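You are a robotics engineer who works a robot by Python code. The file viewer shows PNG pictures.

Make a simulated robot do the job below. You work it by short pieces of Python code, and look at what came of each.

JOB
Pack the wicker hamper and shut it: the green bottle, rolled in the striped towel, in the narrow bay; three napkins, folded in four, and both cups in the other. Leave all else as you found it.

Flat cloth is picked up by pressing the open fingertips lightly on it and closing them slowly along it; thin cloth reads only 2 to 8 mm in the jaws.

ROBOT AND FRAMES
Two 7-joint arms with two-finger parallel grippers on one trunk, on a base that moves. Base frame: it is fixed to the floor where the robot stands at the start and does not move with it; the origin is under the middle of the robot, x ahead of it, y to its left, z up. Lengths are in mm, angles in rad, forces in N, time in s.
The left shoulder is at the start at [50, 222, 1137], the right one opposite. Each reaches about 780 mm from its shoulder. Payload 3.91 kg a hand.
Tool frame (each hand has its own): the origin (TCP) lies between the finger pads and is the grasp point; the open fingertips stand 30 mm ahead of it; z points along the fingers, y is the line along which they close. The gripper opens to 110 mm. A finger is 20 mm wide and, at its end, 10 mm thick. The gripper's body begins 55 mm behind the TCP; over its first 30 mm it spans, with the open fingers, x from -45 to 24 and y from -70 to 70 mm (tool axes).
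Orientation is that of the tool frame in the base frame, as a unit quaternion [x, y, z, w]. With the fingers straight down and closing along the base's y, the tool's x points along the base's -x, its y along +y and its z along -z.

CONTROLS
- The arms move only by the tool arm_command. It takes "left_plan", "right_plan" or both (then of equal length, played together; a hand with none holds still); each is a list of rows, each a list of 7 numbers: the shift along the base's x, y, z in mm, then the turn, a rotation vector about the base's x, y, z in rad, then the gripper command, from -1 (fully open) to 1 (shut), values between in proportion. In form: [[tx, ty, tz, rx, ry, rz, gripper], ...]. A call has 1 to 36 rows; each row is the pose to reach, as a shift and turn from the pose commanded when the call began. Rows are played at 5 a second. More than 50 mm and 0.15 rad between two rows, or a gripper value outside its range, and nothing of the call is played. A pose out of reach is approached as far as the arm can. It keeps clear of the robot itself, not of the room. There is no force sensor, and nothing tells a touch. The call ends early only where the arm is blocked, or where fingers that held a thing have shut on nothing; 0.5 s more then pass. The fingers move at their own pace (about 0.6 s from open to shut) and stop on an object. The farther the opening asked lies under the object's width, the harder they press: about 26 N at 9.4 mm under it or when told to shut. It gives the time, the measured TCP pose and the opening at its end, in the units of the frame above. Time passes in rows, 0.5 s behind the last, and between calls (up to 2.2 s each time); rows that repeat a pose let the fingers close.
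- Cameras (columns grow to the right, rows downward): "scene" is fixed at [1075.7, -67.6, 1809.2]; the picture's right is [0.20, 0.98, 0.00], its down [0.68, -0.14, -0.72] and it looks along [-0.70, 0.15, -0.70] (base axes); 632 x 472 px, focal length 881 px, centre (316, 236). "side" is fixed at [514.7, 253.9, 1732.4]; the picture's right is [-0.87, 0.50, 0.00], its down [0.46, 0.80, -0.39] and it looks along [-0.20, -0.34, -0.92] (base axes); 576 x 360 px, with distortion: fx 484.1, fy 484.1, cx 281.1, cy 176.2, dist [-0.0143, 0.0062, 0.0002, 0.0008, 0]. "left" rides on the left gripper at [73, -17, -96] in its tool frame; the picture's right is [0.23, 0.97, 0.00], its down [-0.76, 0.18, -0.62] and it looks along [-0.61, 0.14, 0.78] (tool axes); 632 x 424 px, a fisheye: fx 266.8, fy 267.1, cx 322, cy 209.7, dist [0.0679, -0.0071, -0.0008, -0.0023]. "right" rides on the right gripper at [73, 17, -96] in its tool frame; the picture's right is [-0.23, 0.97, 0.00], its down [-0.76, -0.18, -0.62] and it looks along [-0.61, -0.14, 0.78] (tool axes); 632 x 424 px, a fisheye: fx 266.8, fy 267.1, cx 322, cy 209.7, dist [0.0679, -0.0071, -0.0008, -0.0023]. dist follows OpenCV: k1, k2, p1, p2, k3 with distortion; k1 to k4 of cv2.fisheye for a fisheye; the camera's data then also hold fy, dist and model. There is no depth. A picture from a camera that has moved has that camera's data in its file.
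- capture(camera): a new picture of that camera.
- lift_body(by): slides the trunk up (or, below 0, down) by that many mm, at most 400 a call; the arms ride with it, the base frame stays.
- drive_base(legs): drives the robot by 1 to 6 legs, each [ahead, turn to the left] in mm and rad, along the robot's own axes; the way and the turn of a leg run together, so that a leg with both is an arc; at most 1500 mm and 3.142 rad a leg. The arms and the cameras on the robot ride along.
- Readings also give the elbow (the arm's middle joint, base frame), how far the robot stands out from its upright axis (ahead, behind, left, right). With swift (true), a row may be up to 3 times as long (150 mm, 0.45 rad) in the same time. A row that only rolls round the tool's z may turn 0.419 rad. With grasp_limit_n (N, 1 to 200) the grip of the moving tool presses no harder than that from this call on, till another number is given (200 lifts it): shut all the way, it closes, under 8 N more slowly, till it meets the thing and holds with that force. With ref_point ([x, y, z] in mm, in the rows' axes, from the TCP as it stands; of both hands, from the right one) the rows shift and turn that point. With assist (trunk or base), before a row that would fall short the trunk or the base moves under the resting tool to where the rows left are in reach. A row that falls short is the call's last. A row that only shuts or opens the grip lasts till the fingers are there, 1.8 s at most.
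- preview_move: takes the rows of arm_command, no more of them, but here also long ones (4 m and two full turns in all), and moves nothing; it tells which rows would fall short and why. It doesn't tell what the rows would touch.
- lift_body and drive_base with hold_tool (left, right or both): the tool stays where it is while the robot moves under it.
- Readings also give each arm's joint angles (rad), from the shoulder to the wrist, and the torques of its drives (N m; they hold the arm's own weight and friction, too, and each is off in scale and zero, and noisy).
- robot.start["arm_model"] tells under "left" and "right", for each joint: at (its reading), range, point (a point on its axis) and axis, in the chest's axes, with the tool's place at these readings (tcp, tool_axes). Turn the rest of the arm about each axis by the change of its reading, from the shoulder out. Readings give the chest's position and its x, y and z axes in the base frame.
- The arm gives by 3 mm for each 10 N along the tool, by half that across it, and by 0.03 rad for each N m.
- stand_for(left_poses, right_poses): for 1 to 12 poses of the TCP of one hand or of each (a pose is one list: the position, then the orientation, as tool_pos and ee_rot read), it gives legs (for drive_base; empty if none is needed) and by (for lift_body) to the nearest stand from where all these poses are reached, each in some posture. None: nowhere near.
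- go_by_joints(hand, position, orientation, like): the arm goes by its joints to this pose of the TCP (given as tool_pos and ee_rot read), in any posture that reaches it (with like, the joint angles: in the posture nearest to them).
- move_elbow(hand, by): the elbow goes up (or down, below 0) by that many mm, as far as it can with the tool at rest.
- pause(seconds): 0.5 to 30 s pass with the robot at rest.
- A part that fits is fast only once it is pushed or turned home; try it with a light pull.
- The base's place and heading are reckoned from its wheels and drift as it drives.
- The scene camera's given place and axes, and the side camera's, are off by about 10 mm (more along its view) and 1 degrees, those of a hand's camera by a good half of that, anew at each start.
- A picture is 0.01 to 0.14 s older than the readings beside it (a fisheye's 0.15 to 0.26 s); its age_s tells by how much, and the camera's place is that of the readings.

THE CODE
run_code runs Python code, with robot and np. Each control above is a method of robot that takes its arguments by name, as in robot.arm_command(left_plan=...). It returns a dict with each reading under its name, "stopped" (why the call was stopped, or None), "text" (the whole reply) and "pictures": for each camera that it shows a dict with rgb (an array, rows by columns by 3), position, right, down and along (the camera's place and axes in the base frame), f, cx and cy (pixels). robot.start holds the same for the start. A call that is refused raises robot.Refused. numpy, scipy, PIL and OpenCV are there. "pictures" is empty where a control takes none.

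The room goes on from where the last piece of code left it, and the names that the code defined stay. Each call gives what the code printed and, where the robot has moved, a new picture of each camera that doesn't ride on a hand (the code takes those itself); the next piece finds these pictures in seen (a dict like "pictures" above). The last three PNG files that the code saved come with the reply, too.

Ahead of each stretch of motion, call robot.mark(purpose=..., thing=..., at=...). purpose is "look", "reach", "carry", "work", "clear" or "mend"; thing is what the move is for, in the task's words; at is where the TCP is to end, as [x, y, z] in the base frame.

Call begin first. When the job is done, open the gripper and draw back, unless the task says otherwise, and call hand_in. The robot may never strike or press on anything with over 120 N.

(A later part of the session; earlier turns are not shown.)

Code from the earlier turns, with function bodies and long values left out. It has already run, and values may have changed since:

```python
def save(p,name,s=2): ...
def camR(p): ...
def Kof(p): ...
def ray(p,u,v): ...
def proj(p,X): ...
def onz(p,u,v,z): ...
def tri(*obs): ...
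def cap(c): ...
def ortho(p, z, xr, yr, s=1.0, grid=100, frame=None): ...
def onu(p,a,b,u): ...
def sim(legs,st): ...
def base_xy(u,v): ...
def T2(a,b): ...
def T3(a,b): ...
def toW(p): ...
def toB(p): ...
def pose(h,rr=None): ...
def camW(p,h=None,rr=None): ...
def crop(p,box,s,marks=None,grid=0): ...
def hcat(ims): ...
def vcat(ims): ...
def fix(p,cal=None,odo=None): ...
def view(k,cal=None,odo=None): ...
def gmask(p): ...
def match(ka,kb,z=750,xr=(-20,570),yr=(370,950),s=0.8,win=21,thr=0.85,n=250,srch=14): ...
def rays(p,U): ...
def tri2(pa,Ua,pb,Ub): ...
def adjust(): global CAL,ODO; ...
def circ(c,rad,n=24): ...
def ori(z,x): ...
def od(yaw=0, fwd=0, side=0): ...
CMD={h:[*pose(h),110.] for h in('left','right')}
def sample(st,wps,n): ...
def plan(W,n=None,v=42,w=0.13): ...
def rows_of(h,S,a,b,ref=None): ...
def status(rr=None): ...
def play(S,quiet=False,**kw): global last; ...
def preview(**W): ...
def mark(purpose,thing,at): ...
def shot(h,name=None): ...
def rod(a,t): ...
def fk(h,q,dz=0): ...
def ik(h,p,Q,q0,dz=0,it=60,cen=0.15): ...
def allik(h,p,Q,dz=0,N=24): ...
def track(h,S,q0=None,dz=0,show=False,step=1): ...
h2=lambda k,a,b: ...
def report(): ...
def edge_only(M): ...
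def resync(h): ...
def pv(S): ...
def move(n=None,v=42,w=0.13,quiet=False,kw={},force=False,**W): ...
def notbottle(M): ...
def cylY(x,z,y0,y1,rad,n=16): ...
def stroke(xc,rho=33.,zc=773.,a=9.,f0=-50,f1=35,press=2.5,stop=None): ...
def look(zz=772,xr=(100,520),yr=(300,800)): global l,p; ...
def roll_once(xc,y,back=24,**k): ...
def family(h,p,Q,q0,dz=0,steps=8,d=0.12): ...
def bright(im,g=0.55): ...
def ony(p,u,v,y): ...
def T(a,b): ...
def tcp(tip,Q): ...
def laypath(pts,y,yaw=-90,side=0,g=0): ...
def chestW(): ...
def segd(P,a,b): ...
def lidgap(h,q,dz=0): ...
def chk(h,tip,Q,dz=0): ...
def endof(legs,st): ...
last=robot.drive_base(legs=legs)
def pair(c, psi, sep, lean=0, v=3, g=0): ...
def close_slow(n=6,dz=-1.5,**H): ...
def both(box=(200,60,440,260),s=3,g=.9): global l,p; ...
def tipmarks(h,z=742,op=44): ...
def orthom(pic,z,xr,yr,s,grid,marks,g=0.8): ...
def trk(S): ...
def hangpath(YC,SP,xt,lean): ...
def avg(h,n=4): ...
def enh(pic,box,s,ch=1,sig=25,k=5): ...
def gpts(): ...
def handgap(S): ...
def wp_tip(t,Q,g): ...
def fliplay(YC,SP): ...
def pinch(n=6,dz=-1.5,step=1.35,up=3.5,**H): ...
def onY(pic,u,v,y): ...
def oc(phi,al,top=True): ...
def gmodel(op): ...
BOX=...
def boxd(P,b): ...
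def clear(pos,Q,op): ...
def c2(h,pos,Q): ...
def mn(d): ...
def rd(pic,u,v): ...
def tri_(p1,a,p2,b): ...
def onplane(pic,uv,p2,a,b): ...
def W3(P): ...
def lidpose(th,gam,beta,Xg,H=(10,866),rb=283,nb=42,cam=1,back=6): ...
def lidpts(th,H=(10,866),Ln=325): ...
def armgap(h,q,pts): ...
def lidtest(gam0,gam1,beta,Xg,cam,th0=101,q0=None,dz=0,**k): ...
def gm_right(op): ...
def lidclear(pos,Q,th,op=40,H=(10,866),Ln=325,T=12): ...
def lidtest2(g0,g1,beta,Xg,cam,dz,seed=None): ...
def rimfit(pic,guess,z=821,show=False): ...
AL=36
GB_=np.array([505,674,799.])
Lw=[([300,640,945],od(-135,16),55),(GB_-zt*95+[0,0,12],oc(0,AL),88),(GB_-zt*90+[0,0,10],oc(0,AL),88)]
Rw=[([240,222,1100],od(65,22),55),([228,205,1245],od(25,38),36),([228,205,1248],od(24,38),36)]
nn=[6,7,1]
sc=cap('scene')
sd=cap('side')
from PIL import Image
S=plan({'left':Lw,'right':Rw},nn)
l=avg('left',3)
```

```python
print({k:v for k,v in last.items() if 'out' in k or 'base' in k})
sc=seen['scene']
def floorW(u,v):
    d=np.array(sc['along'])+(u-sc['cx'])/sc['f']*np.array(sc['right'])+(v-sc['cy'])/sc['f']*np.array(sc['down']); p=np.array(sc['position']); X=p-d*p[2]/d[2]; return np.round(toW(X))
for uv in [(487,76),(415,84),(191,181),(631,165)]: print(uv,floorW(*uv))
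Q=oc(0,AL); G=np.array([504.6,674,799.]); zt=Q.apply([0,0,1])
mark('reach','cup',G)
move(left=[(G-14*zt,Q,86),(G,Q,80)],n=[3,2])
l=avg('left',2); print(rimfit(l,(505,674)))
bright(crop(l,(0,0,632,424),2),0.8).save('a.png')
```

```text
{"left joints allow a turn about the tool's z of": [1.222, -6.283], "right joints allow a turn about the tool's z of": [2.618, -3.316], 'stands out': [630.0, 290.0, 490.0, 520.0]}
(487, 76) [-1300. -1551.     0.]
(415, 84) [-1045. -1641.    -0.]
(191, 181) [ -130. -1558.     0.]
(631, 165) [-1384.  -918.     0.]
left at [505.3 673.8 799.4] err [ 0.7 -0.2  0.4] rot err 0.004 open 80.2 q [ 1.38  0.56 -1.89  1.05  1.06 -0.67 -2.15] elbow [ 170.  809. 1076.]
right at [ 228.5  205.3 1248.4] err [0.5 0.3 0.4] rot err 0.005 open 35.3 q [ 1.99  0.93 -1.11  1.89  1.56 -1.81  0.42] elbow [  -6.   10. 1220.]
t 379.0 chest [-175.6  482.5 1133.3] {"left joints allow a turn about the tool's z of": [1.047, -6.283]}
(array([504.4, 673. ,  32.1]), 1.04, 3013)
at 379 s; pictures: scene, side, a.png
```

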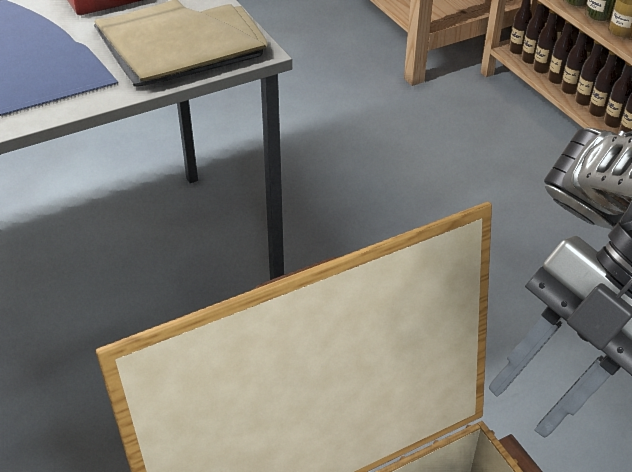

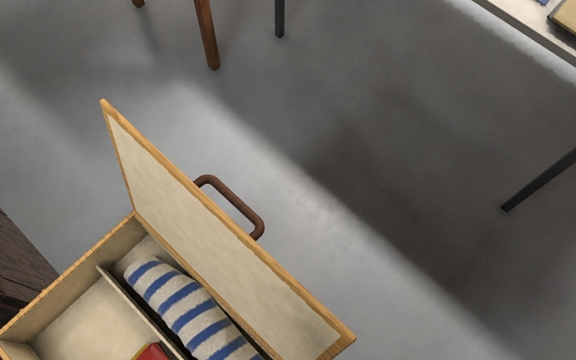

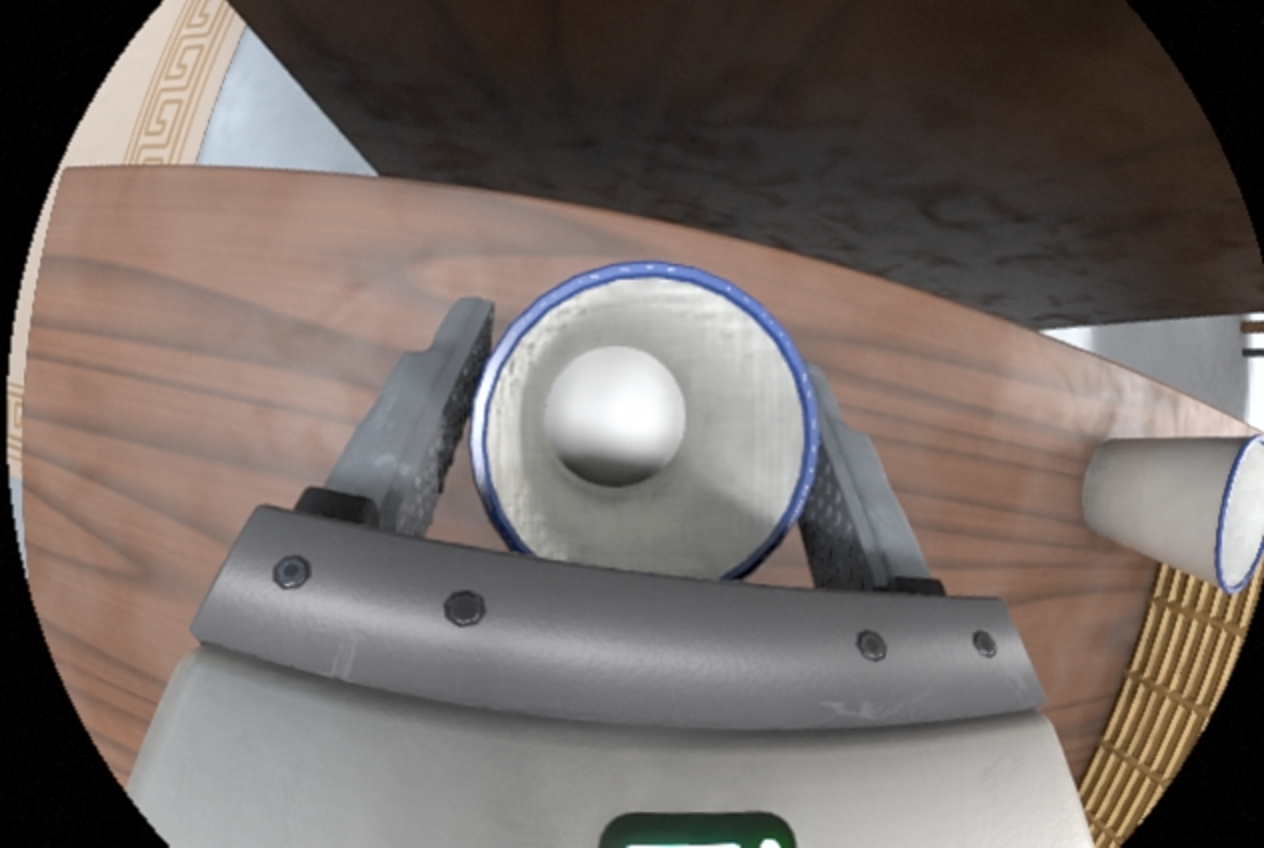

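```python
move(left=[(G,Q,0)],n=[1],kw={'grasp_limit_n':12})
print(last['text'][:400])
l=avg('left',2); print(rimfit(l,(505,674))); a=bright(crop(l,(150,80,500,340),2),0.8)
op=[v for k,v in last.items() if k.startswith('left') and 'open' in k]; print(op)
assert 55<float(op[0])<72
mark('carry','cup',[466,215,807.5])
move(left=[(G+[-2,0,22],Q,0),([455,660,950],oc(6,AL),0),([454,659,952],oc(6,AL),0)],n=[2,4,1])
l=avg('left',2); print(rimfit(l,(454,659),z=821+153))
hcat([a,bright(crop(l,(150,80,500,340),2),0.8)]).save('a.png')
```

```text
left at [505.5 673.7 799.2] err [ 0.9 -0.3  0.2] rot err 0.004 open 66.1 q [ 1.38  0.56 -1.89  1.05  1.06 -0.67 -2.15] elbow [ 170.  809. 1076.]
right at [ 228.5  205.3 1248.4] err [0.5 0.3 0.4] rot err 0.005 open 35.3 q [ 1.99  0.93 -1.11  1.89  1.56 -1.81  0.42] elbow [  -6.   10. 1219.]
t 380.1 chest [-175.6  482.5 1133.3] {"left joints allow a turn about the tool's z of": [1.047, -6.283]}
time: 380.1
left_tool_pos: [1248.3, 82.4, 799.2]
left_ee_rot: [0.771, -0.557, 0.25, 0.181]
left_opening: 66.1
left_joint angles: [1.375, 0.557, -1.887, 1.051, 1.058, -0.672, -2.15]
left_joint torques: [14.95, 1.17, 5.14, -0.54, -0.39, 0.38, 0.04]
left_elbow: [1270.0, 443.0, 1076.0]
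right_tool_pos: [716.2, 196.5, 1248.4]
right_ee_rot: [0.379, 0.865, -0.242, 0.22]
right_opening: 35.3
right_joint ang
(array([504.6, 672.4,  32.1]), 1.04, 2992)
[66.1]
left at [455.3 659.4 952.5] err [1.3 0.4 0.5] rot err 0.007 open 66.1 q [ 1.69  0.74 -1.84  1.54  1.07 -1.09 -1.95] elbow [ 151.  856. 1158.]
right at [ 228.6  205.4 1248.3] err [0.6 0.4 0.3] rot err 0.005 open 35.3 q [ 1.98  0.93 -1.11  1.9   1.55 -1.8   0.42] elbow [  -6.    9. 1220.]
t 381.8 chest [-175.4  482.6 1135. ] {"left joints allow a turn about the tool's z of": [1.047, -6.283]}
(array([454.1, 657.8,  32.4]), 15.11, 3484)
at 382 s; pictures: scene, side, a.png
```

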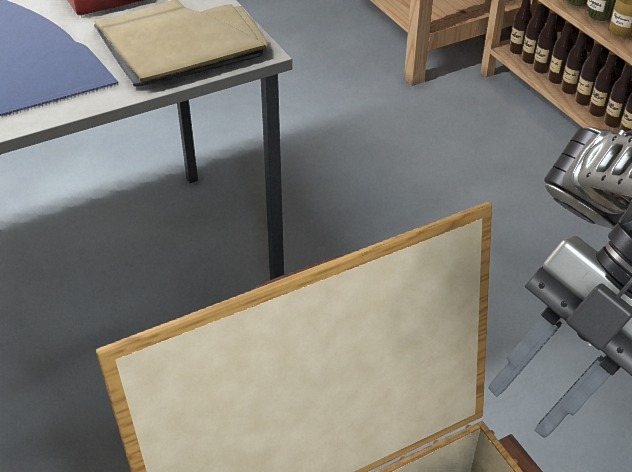

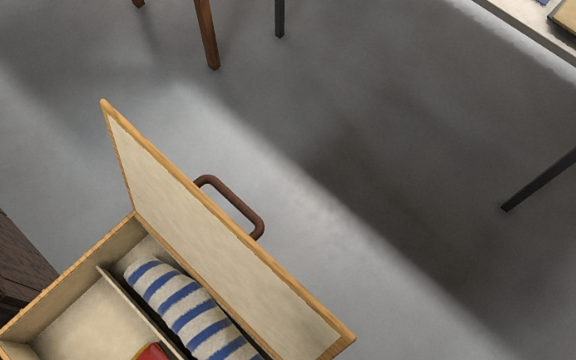

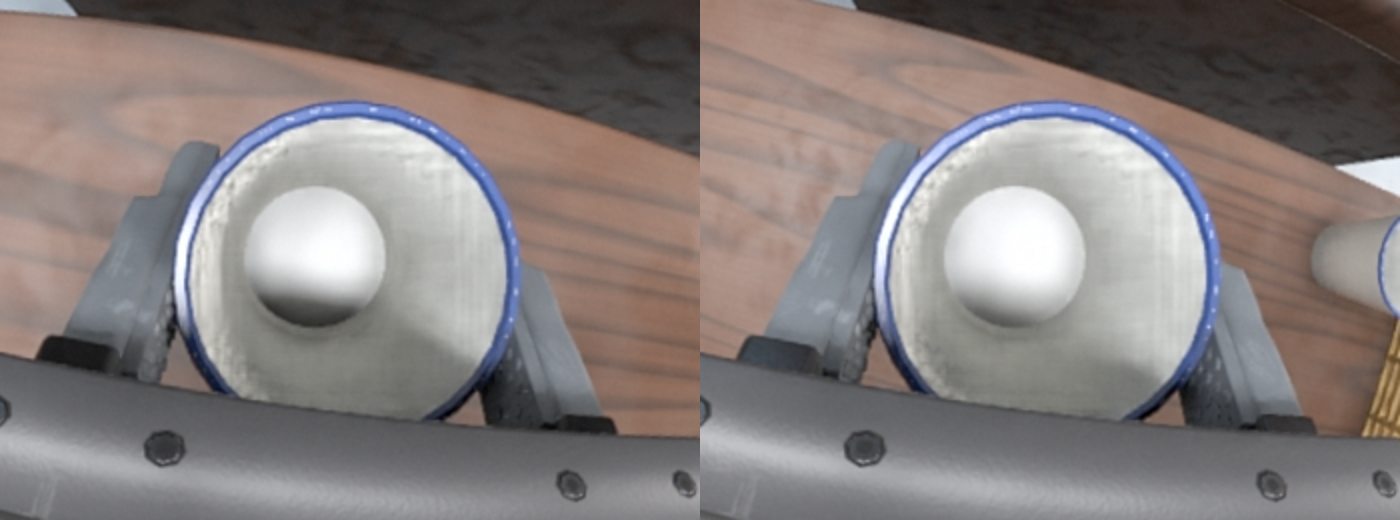

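```python
last=robot.drive_base(legs=[[0,-0.445]]); print(last['stopped']); print(last['text'][-700:])
resync('left'); resync('right'); status()
l=avg('left',3); p=avg('right',3)
vcat([bright(crop(l,(0,0,632,424),2),0.8),bright(crop(p,(0,0,632,424),2),0.8)]).save('a.png')
print(CMD['left'][1].apply([0,0,1]))
```

```text
None
 angles: [1.688, 0.738, -1.84, 1.539, 1.072, -1.089, -1.943]
left_joint torques: [13.46, -0.1, 6.8, -0.84, -0.56, 0.4, 0.0]
left_elbow: [1183.0, 298.0, 1157.0]
right_tool_pos: [527.7, 298.8, 1248.3]
right_ee_rot: [0.56, 0.761, -0.285, 0.162]
right_opening: 35.3
right_joint angles: [1.983, 0.932, -1.108, 1.894, 1.552, -1.805, 0.419]
right_joint torques: [12.97, -2.66, 2.96, -2.54, -0.7, 0.09, 0.19]
right_elbow: [361.0, 556.0, 1220.0]
trunk travel left (down, up): [-377.0, 105.0]
robot x, y, heading: [849.4, 666.8, -1.806]
stands out: [640.0, 290.0, 480.0, 520.0]
chest position: [851.2, 667.3, 1135.0]
chest axes: [[-0.2316, -0.9728, -0.0002], [0.9728, -0.2316, -0.0004], [0.0003, -0.0003, 1.0]]
left at [470.4 372.  951.7] err [0. 0. 0.] rot err 0.0 open 66.1 q [ 1.69  0.74 -1.84  1.54  1.07 -1.09 -1.94] elbow [ 280.  680. 1157.]
right at [  71.6   59.  1248.3] err [0. 0. 0.] rot err 0.0 open 35.3 q [ 1.98  0.93 -1.11  1.89  1.55 -1.8   0.42] elbow [-225.  -17. 1220.]
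t 383.6 chest [-175.2  482.7 1135. ] {}
[ 0.555 -0.197 -0.808]
at 384 s; pictures: scene, side, a.png
```

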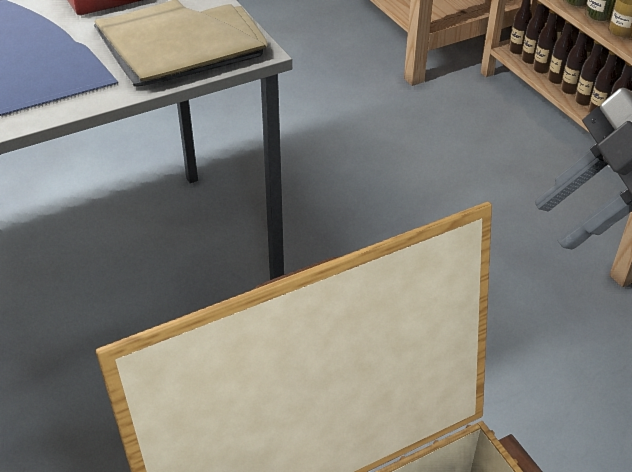

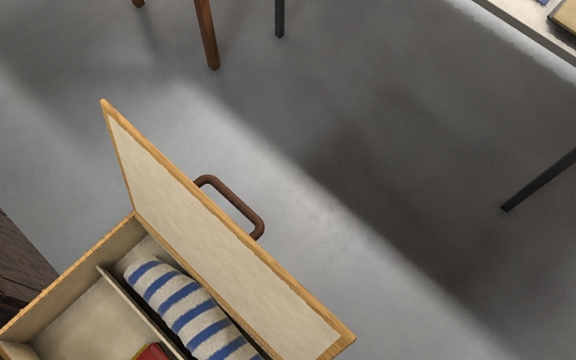

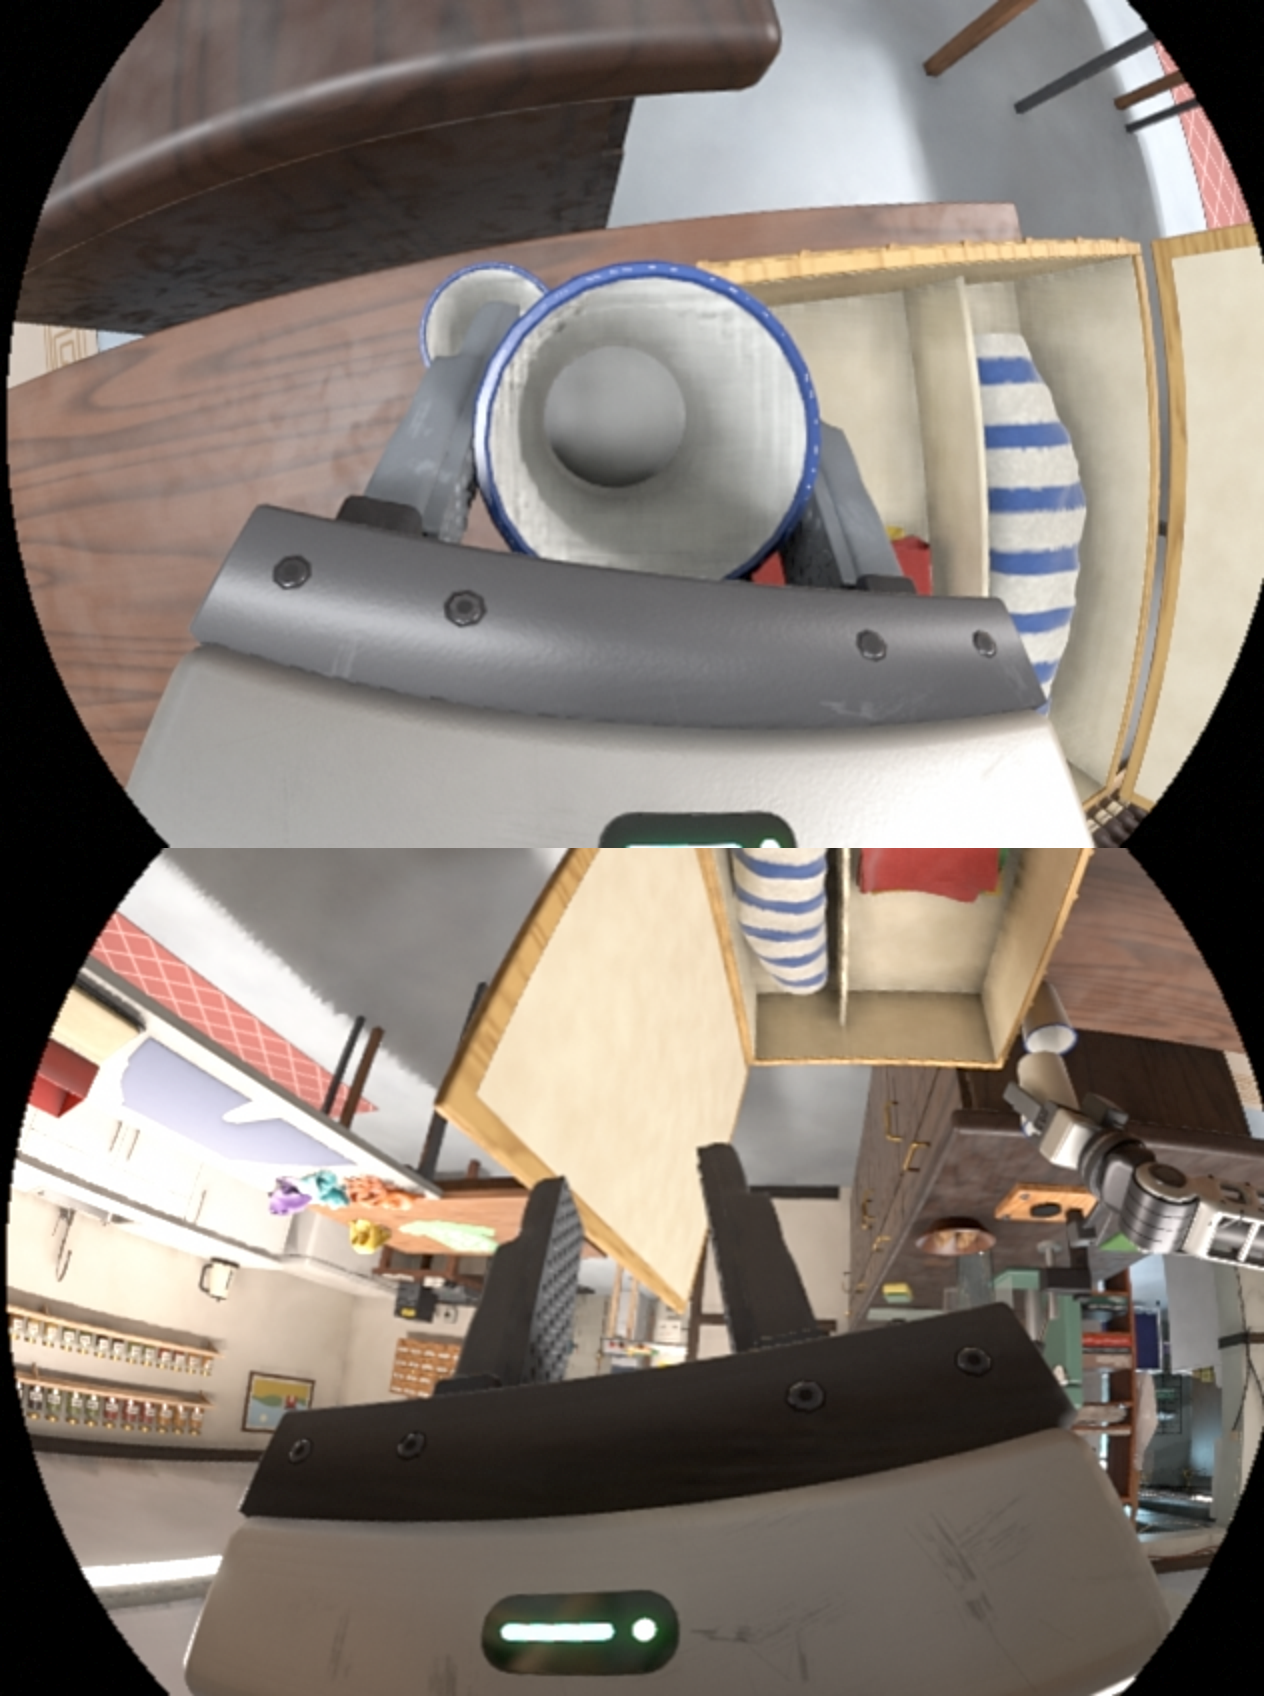

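```python
a=ortho(l,865,(300,560),(-20,400),2.2,50); b=ortho(p,865,(60,560),(-20,400),2.2,50)
bright(vcat([a,b]),0.9).save('a.png')
a=ortho(l,750,(300,560),(-20,400),2.2,50); b=ortho(p,750,(200,560),(-20,400),2.2,50)
bright(vcat([a,b]),0.9).save('b.png')
```

```text
at 384 s; pictures: a.png, b.png
```

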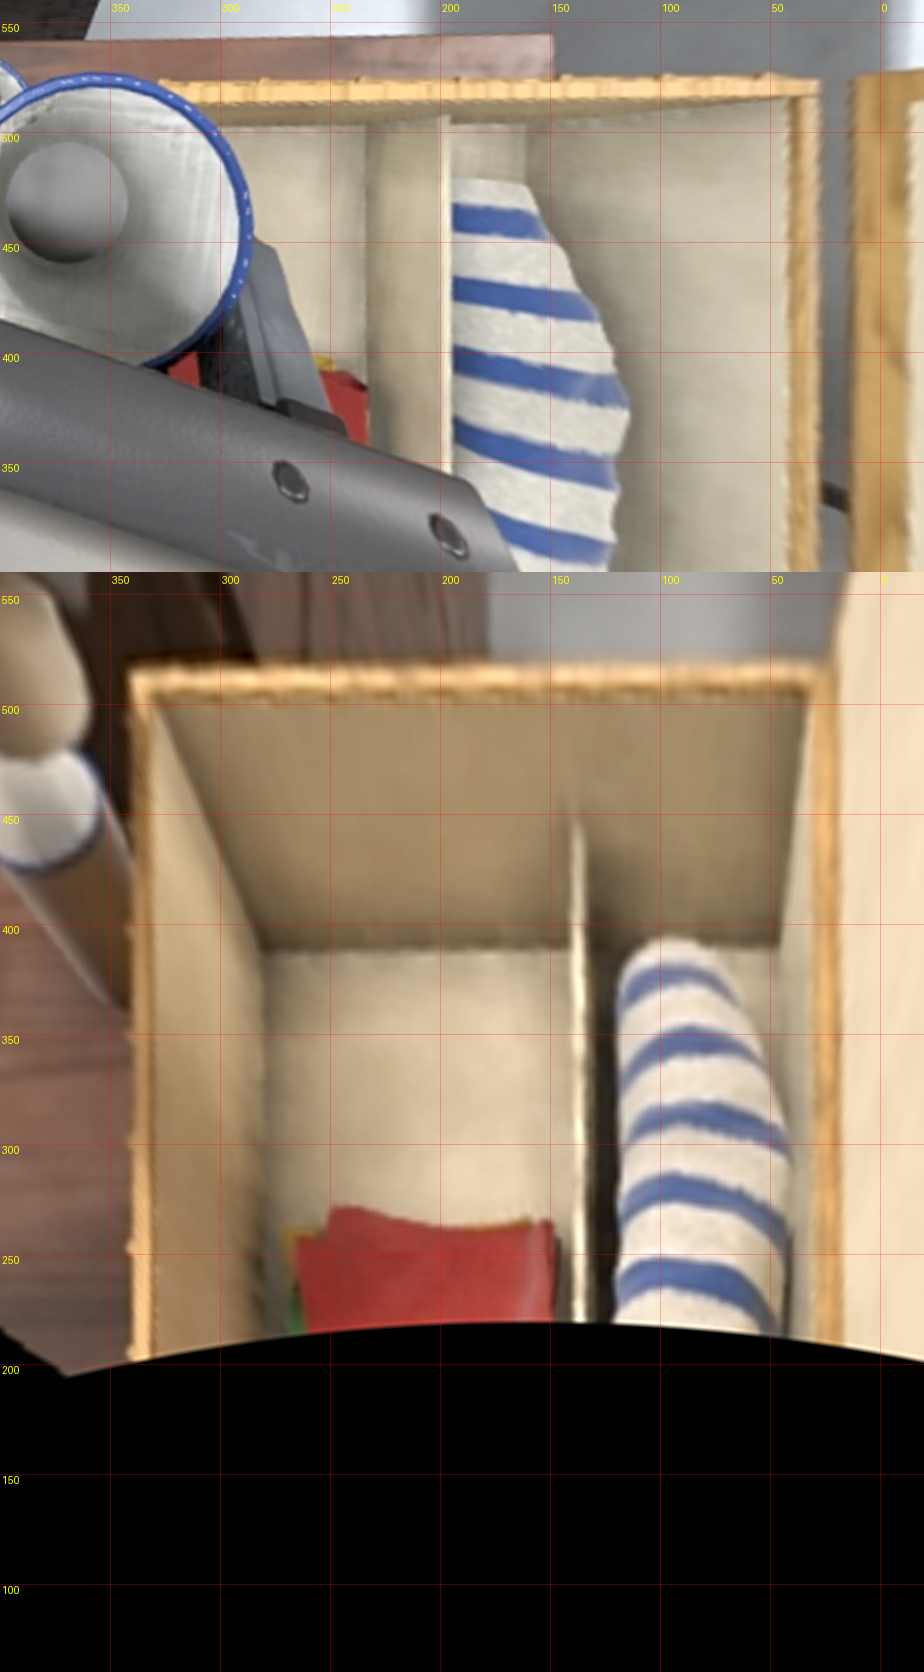

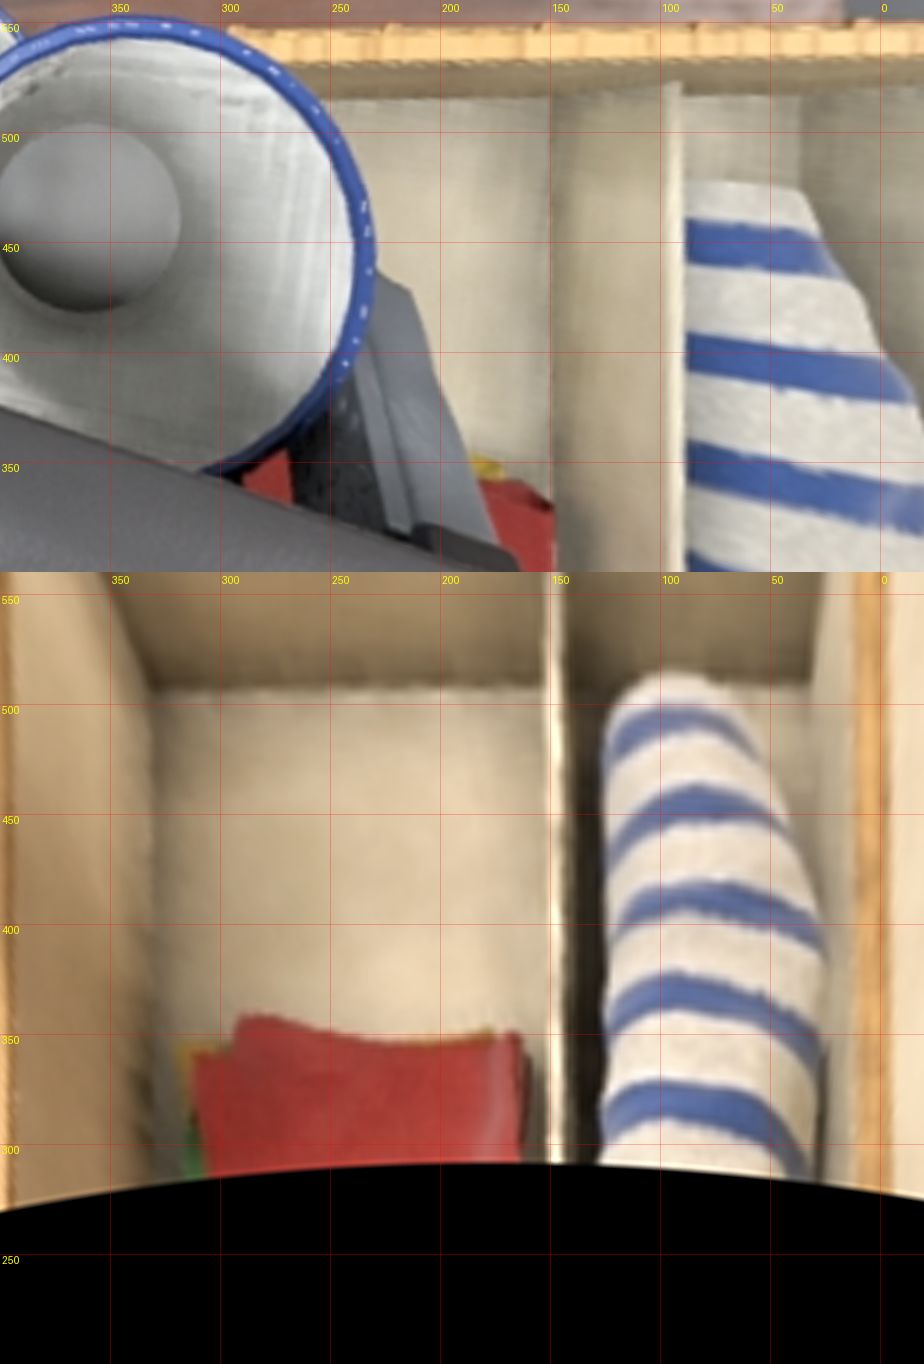

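```python
Q1=oc(-10,AL); P1=np.array([468,219,807.])
Lw=[([464,262,950],oc(-13,AL),0),([465,222,895],Q1,0),(P1+[0,0,12],Q1,0),(P1,Q1,0)]; nn=[3,2,3,2]
S=plan({'left':Lw},nn); print(pv(S))
for i in range(len(S['left'][0])): print(S['left'][0][i].round(),mn(clear(S['left'][0][i],S['left'][1][i],66)))
print(clear(P1,Q1,82)); print(track('left',S)[:2])
```

```text
every row is in reach
[468. 341. 951.] ('front', 59)
[465. 298. 951.] ('front', 55)
[464. 262. 950.] ('far', 59)
[464. 236. 929.] ('far', 42)
[465. 222. 895.] ('far', 15)
[466. 220. 866.] ('far', 9)
[467. 219. 837.] ('far', 8)
[468. 219. 819.] ('far', 7)
[468. 219. 811.] ('far', 7)
[468. 219. 807.] ('far', 7)
{'front': 25, 'near': 227, 'far': 6, 'back': 127, 'div': 17, 'roll': 27, 'nap': 57}
(np.float64(0.0), np.float64(0.37))
at 384 s; pictures: scene, side
```

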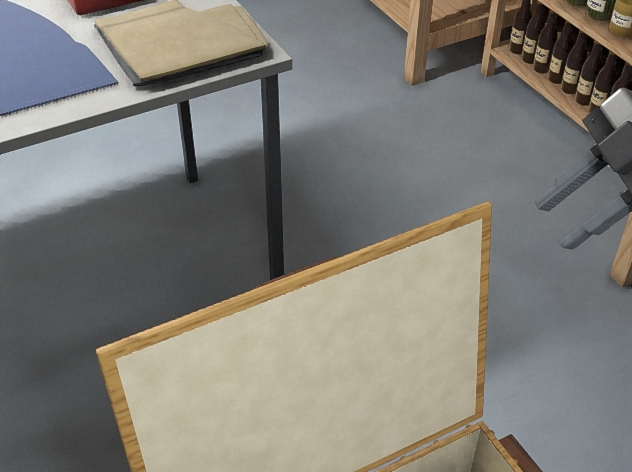

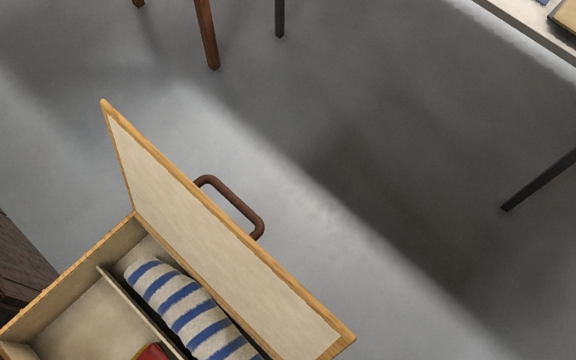

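```python
mark('carry','cup',P1)
move(left=Lw,n=nn)
l=avg('left',3); print(rimfit(l,(468,219),z=829)); print(last['left_joint torques'])
bright(crop(l,(0,0,632,424),2),0.8).save('a.png')
```

```text
left at [467.6 218.6 807.2] err [-0.4 -0.4  0.2] rot err 0.004 open 66.1 q [ 1.31 -0.04 -1.79  0.47  1.01 -0.92 -1.93] elbow [ 211.  468. 1053.]
right at [  71.    58.6 1248.3] err [-0.7 -0.4  0. ] rot err 0.0 open 35.3 q [ 1.98  0.93 -1.11  1.89  1.55 -1.8   0.42] elbow [-225.  -17. 1220.]
t 386.0 chest [-175.5  482.6 1135. ] {"left joints allow a turn about the tool's z of": [1.047, -5.061]}
(array([381.1, 215.1, 106.4]), 11.62, 4989)
[16.27, -1.14, 2.5, -0.66, -0.53, 0.26, 0.04]
at 386 s; pictures: scene, side, a.png
```

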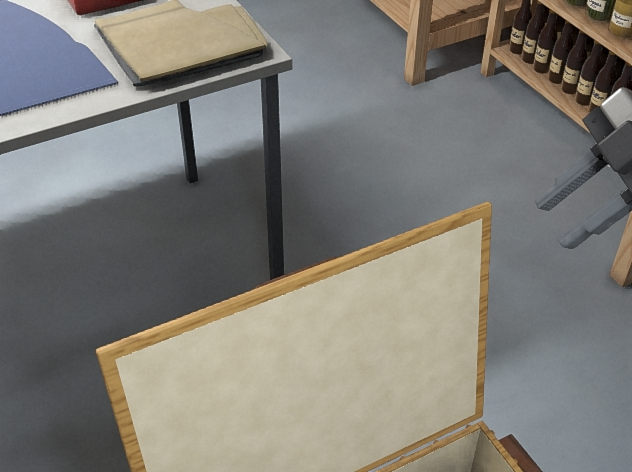

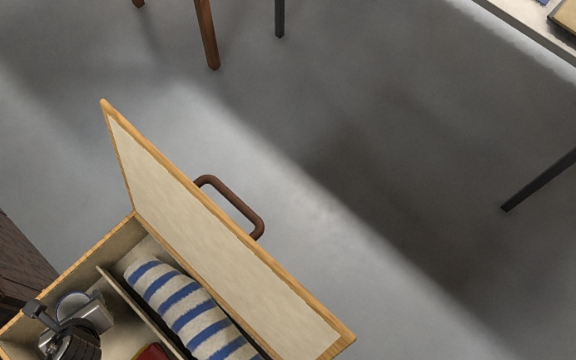

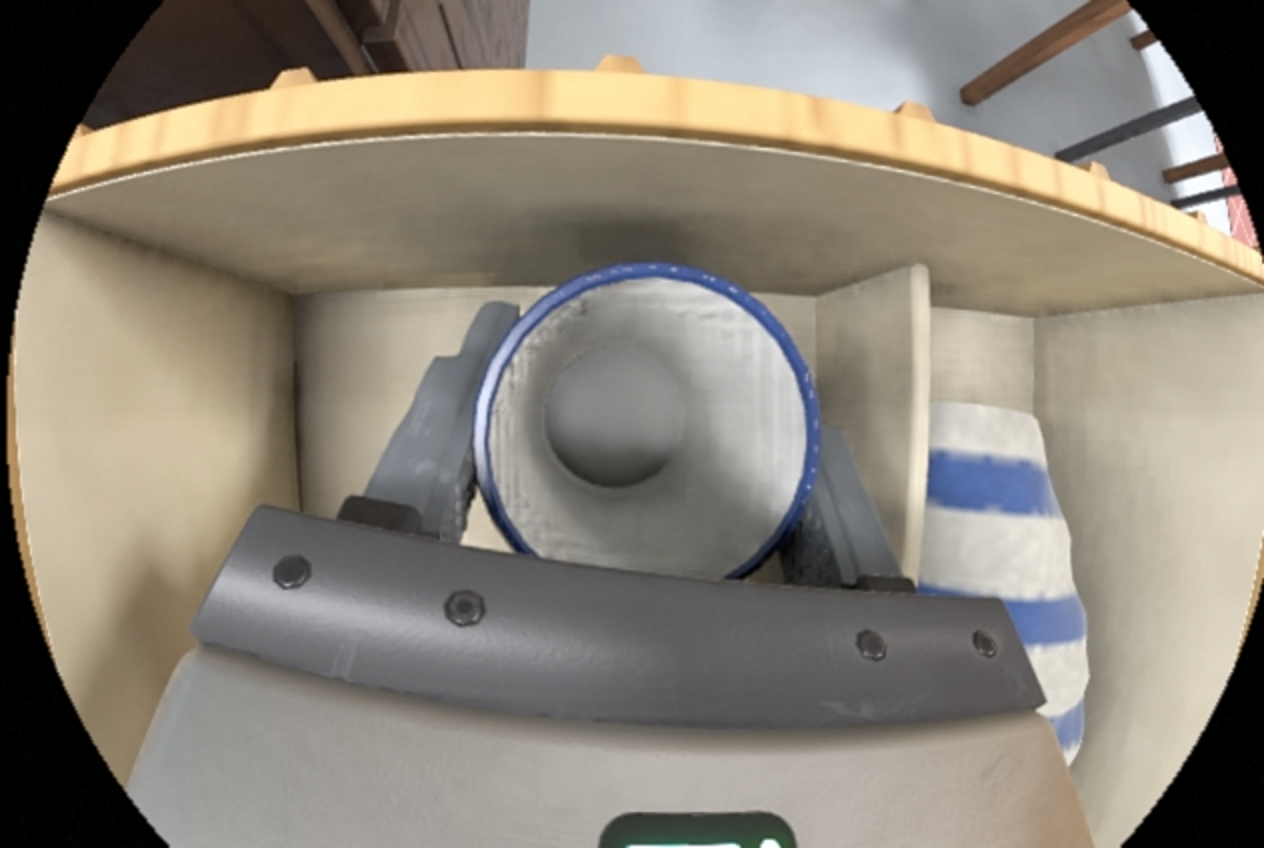

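```python
for z in (745,749,753):
    print(z,[np.round(onz(l,u/2-.25,v/2-.25,z)[:2],1) for u,v in [(297,294),(299,450),(816,296),(1033,318)]])
print([np.round(onz(l,u/2-.25,v/2-.25,865)[:2],1) for u,v in [(47,205),(14,400),(600,132)]])
print([np.round(onz(l,u/2-.25,v/2-.25,808)[:2],1) for u,v in [(910,268),(929,268)]])
```

```text
745 [array([510.1, 332.7]), array([454.8, 331.5]), array([512.1, 144. ]), array([512.9,  29.1])]
749 [array([509.3, 330.5]), array([455.2, 329.3]), array([511.3, 146. ]), array([512.1,  33.6])]
753 [array([508.5, 328.4]), array([455.7, 327.1]), array([510.5, 147.9]), array([511.3,  38.1])]
[array([505., 318.]), array([474.9, 323.5]), array([507.2, 230.5])]
[array([509.2, 146.8]), array([510. , 140.4])]
at 386 s; pictures: none, as the robot has not moved
```

```python
z1=Q1.apply([0,0,1]); QA=oc(-25,AL); GA=np.array([507.,419,799]); zA=QA.apply([0,0,1])
L1=[(P1+[0,0,0],Q1,82)]
Lw=[(P1-z1*48+[0,0,8],Q1,82),([428,250,925],oc(-14,AL),84),([432,360,940],oc(-21,AL),86),(GA-zA*96,QA,88),(GA-zA*90,QA,88)]; nn=[2,2,3,3,1]
S=plan({'left':Lw},nn); print(pv(S))
for i in range(len(S['left'][0])): print(S['left'][0][i].round(),mn(clear(S['left'][0][i],S['left'][1][i],86)))
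print(clear(GA,QA,84)); print(track('left',S)[:2])
```

```text
every row is in reach
[454. 221. 826.] ('far', 19)
[440. 224. 854.] ('front', 24)
[432. 233. 894.] ('front', 41)
[428. 250. 925.] ('front', 41)
[429. 280. 933.] ('front', 37)
[430. 322. 938.] ('front', 45)
[432. 360. 940.] ('front', 45)
[438. 395. 925.] ('front', 29)
[448. 428. 896.] ('front', 28)
[456. 443. 877.] ('front', 40)
[459. 441. 872.] ('front', 38)
{'front': 17, 'near': 271, 'far': 17, 'back': 336, 'div': 217, 'roll': 231, 'nap': 96}
(np.float64(0.0), np.float64(0.46))
at 386 s; pictures: scene, side
```

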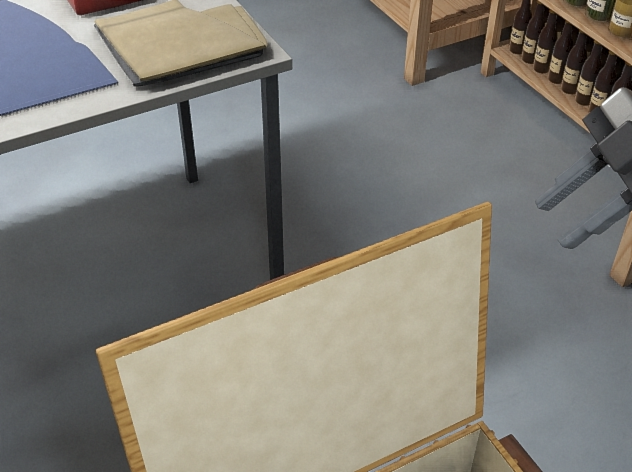

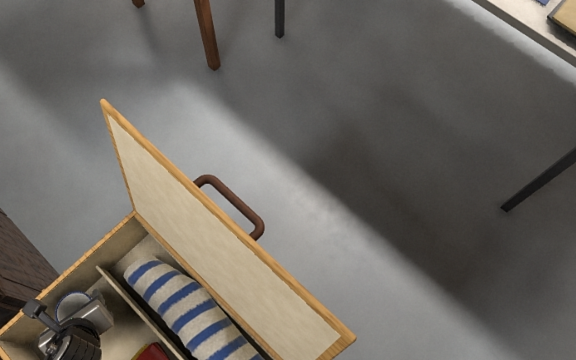

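```python
mark('clear','cup',P1-z1*48)
move(left=L1,n=[1])
l0=avg('left',2); assert last['left_opening']>76
mark('reach','second cup',GA)
move(left=Lw,n=nn)
l=avg('left',3); print(rimfit(l,(507,419)))
vcat([bright(crop(l0,(0,0,632,424),1),0.8),bright(crop(l,(0,0,632,424),2),0.8)]).save('a.png')
```

```text
left at [467.6 218.5 807.2] err [-0.4 -0.5  0.2] rot err 0.004 open 82.1 q [ 1.31 -0.04 -1.79  0.47  1.01 -0.92 -1.93] elbow [ 211.  468. 1053.]
right at [  70.8   58.5 1248.3] err [-0.8 -0.5  0. ] rot err 0.0 open 35.3 q [ 1.98  0.93 -1.11  1.89  1.55 -1.8   0.42] elbow [-225.  -17. 1220.]
t 386.6 chest [-175.6  482.5 1135. ] {"left joints allow a turn about the tool's z of": [1.047, -5.061]}
left at [458.4 441.5 871.7] err [-0.7  0.1 -0.1] rot err 0.002 open 88.2 q [ 1.59  0.95 -1.96  1.69  0.91 -0.87 -1.94] elbow [ 266.  742. 1130.]
right at [  70.8   58.5 1248.3] err [-0.8 -0.5  0. ] rot err 0.0 open 35.3 q [ 1.98  0.93 -1.11  1.89  1.55 -1.81  0.42] elbow [-225.  -17. 1220.]
t 389.3 chest [-175.6  482.5 1134.5] {"left joints allow a turn about the tool's z of": [1.396, -6.283]}
(array([511.3, 416.8,  32.6]), 1.07, 1600)
at 389 s; pictures: scene, side, a.png
```

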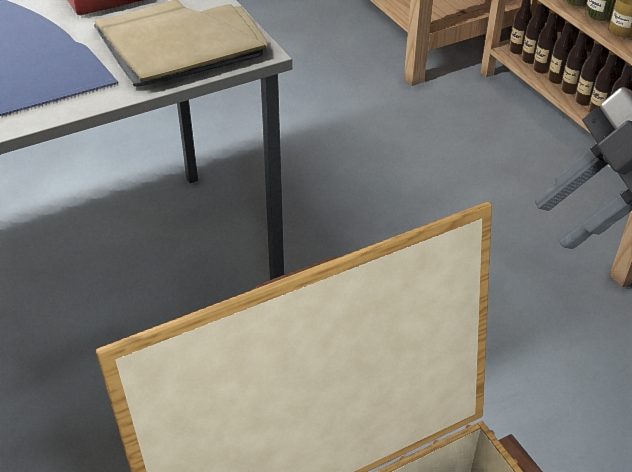

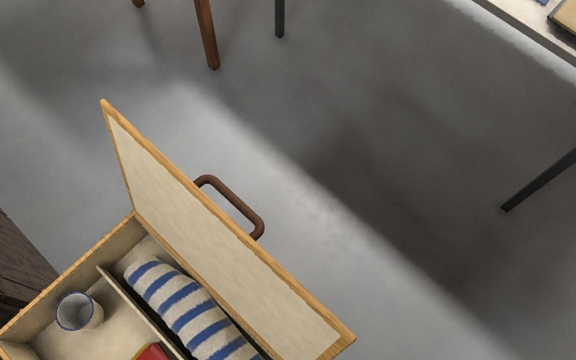

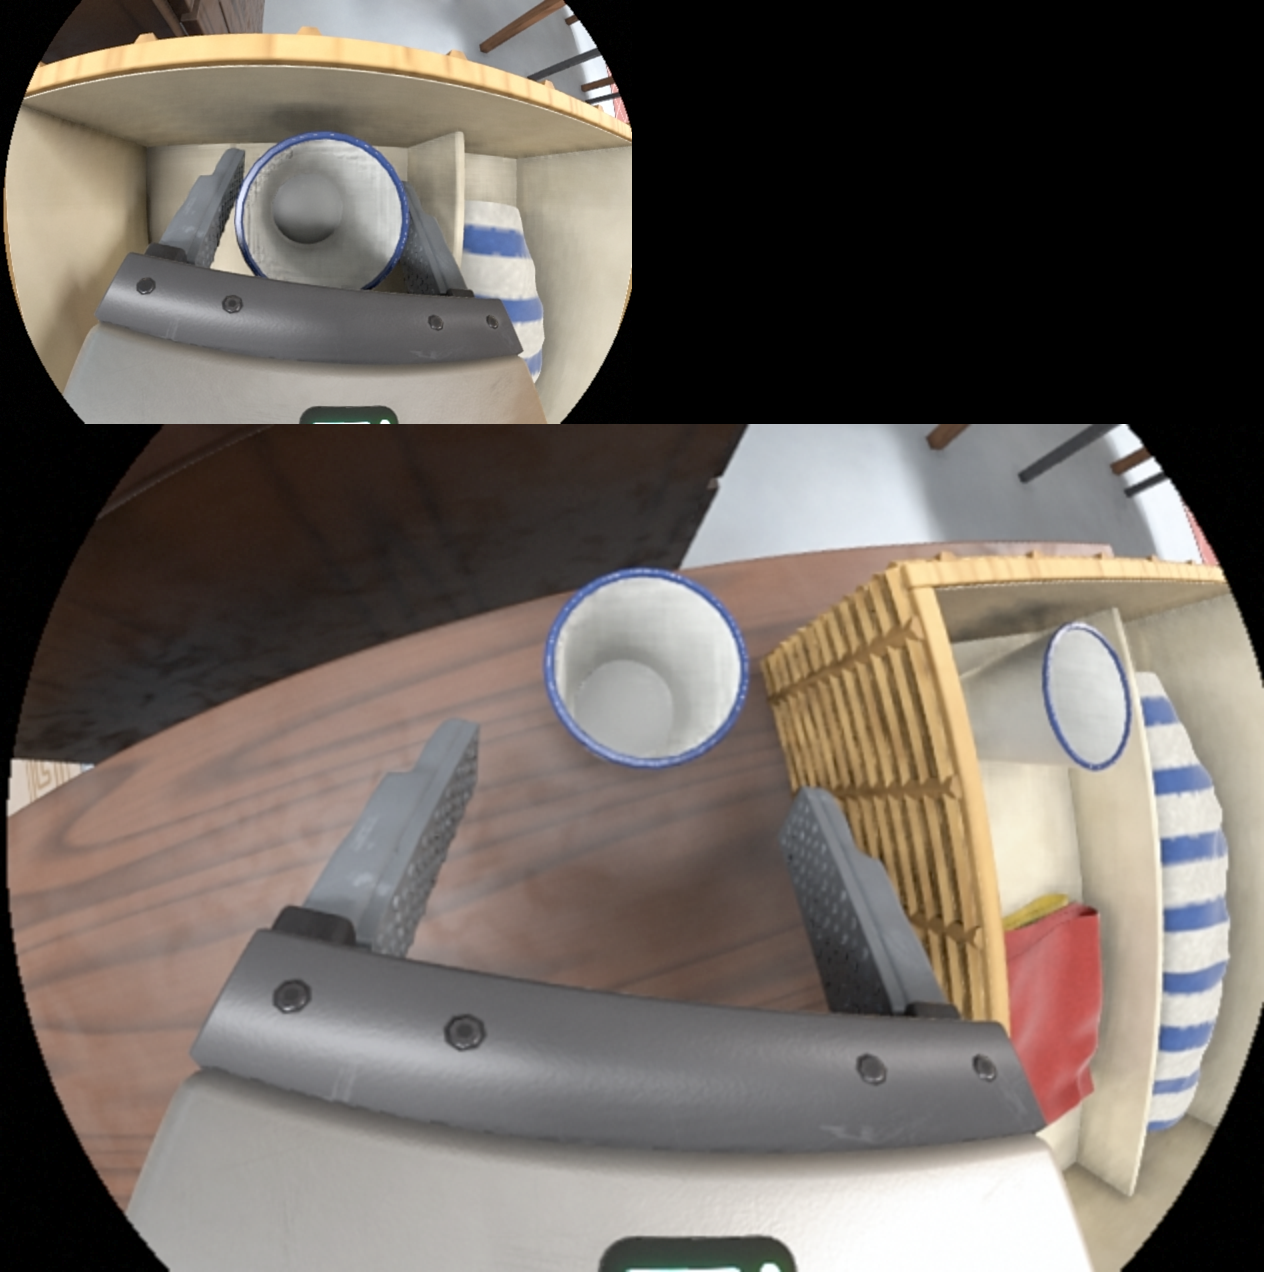

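```python
print([np.round(onz(l,u/2-.25,(v-424)/2-.25,865)[:2],1) for u,v in [(913,590),(935,590),(970,830),(990,830),(985,960),(1003,960)]])
print([np.round(onz(l,u/2-.25,(v-424)/2-.25,741)[:2],1) for u,v in [(762,662),(790,780)]])
print(rimfit(l,(468,219),z=829))
GA=np.array([511.,416.3,799]); QA=oc(-28,AL); zA=QA.apply([0,0,1]); print(clear(GA,QA,82))
Lw=[(GA-14*zA,QA,86),(GA,QA,80)]
S=plan({'left':Lw},[3,2]); print(pv(S))
for i in range(len(S['left'][0])): print(S['left'][0][i].round(),mn(clear(S['left'][0][i],S['left'][1][i],86)))
for ph in (-20,-15,-10,-5):
    for P in ([393,232,807],[395,240,807],[393,225,807]): print(ph,P,clear(P,oc(ph,AL),82))
bright(ortho(l,775,(200,560),(100,400),2.5,50),0.9).save('a.png')
```

```text
[array([509.8, 343.8]), array([509.2, 335.3]), array([437.8, 343.9]), array([435.7, 335.8]), array([396.6, 344.5]), array([393.7, 336.8])]
[array([520.8, 342.7]), array([459.7, 343.9])]
(array([376. , 219.2,  91.4]), 16.03, 978)
{'front': 15, 'near': 276, 'far': 15, 'back': 334, 'div': 215, 'roll': 229, 'nap': 99}
every row is in reach
[473. 435. 853.] ('front', 32)
[491. 426. 828.] ('front', 23)
[504. 420. 810.] ('front', 17)
[508. 418. 803.] ('front', 15)
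[511. 416. 799.] ('front', 13)
-20 [393, 232, 807] {'front': 1, 'near': 151, 'far': 73, 'back': 146, 'div': 31, 'roll': 44, 'nap': 23}
-20 [395, 240, 807] {'front': 0, 'near': 153, 'far': 71, 'back': 154, 'div': 39, 'roll': 52, 'nap': 24}
-20 [393, 225, 807] {'front': 8, 'near': 151, 'far': 73, 'back': 139, 'div': 24, 'roll': 37, 'nap': 23}
-15 [393, 232, 807] {'front': 6, 'near': 152, 'far': 77, 'back': 143, 'div': 30, 'roll': 43, 'nap': 27}
-15 [395, 240, 807] {'front': 0, 'near': 154, 'far': 75, 'back': 151, 'div': 38, 'roll': 51, 'nap': 28}
-15 [393, 225, 807] {'front': 13, 'near': 152, 'far': 77, 'back': 136, 'div': 23, 'roll': 36, 'nap': 27}
-10 [393, 232, 807] {'front': 12, 'near': 155, 'far': 81, 'back': 140, 'div': 29, 'roll': 40, 'nap': 30}
-10 [395, 240, 807] {'front': 4, 'near': 157, 'far': 79, 'back': 148, 'div': 37, 'roll': 48, 'nap': 32}
-10 [393, 225, 807] {'front': 19, 'near': 155, 'far': 81, 'back': 133, 'div': 22, 'roll': 33, 'nap': 30}
-5 [393, 232, 807] {'front': 19, 'near': 159, 'far': 85, 'back': 138, 'div': 29, 'roll': 36, 'nap': 34}
-5 [395, 240, 807] {'front': 11, 'near': 160, 'far': 83, 'back': 146, 'div': 36, 'roll': 44, 'nap': 35}
-5 [393, 225, 807] {'front': 26, 'near': 159, 'far': 85, 'back': 131, 'div': 22, 'roll': 30, 'nap': 34}
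at 389 s; pictures: scene, side, a.png
```

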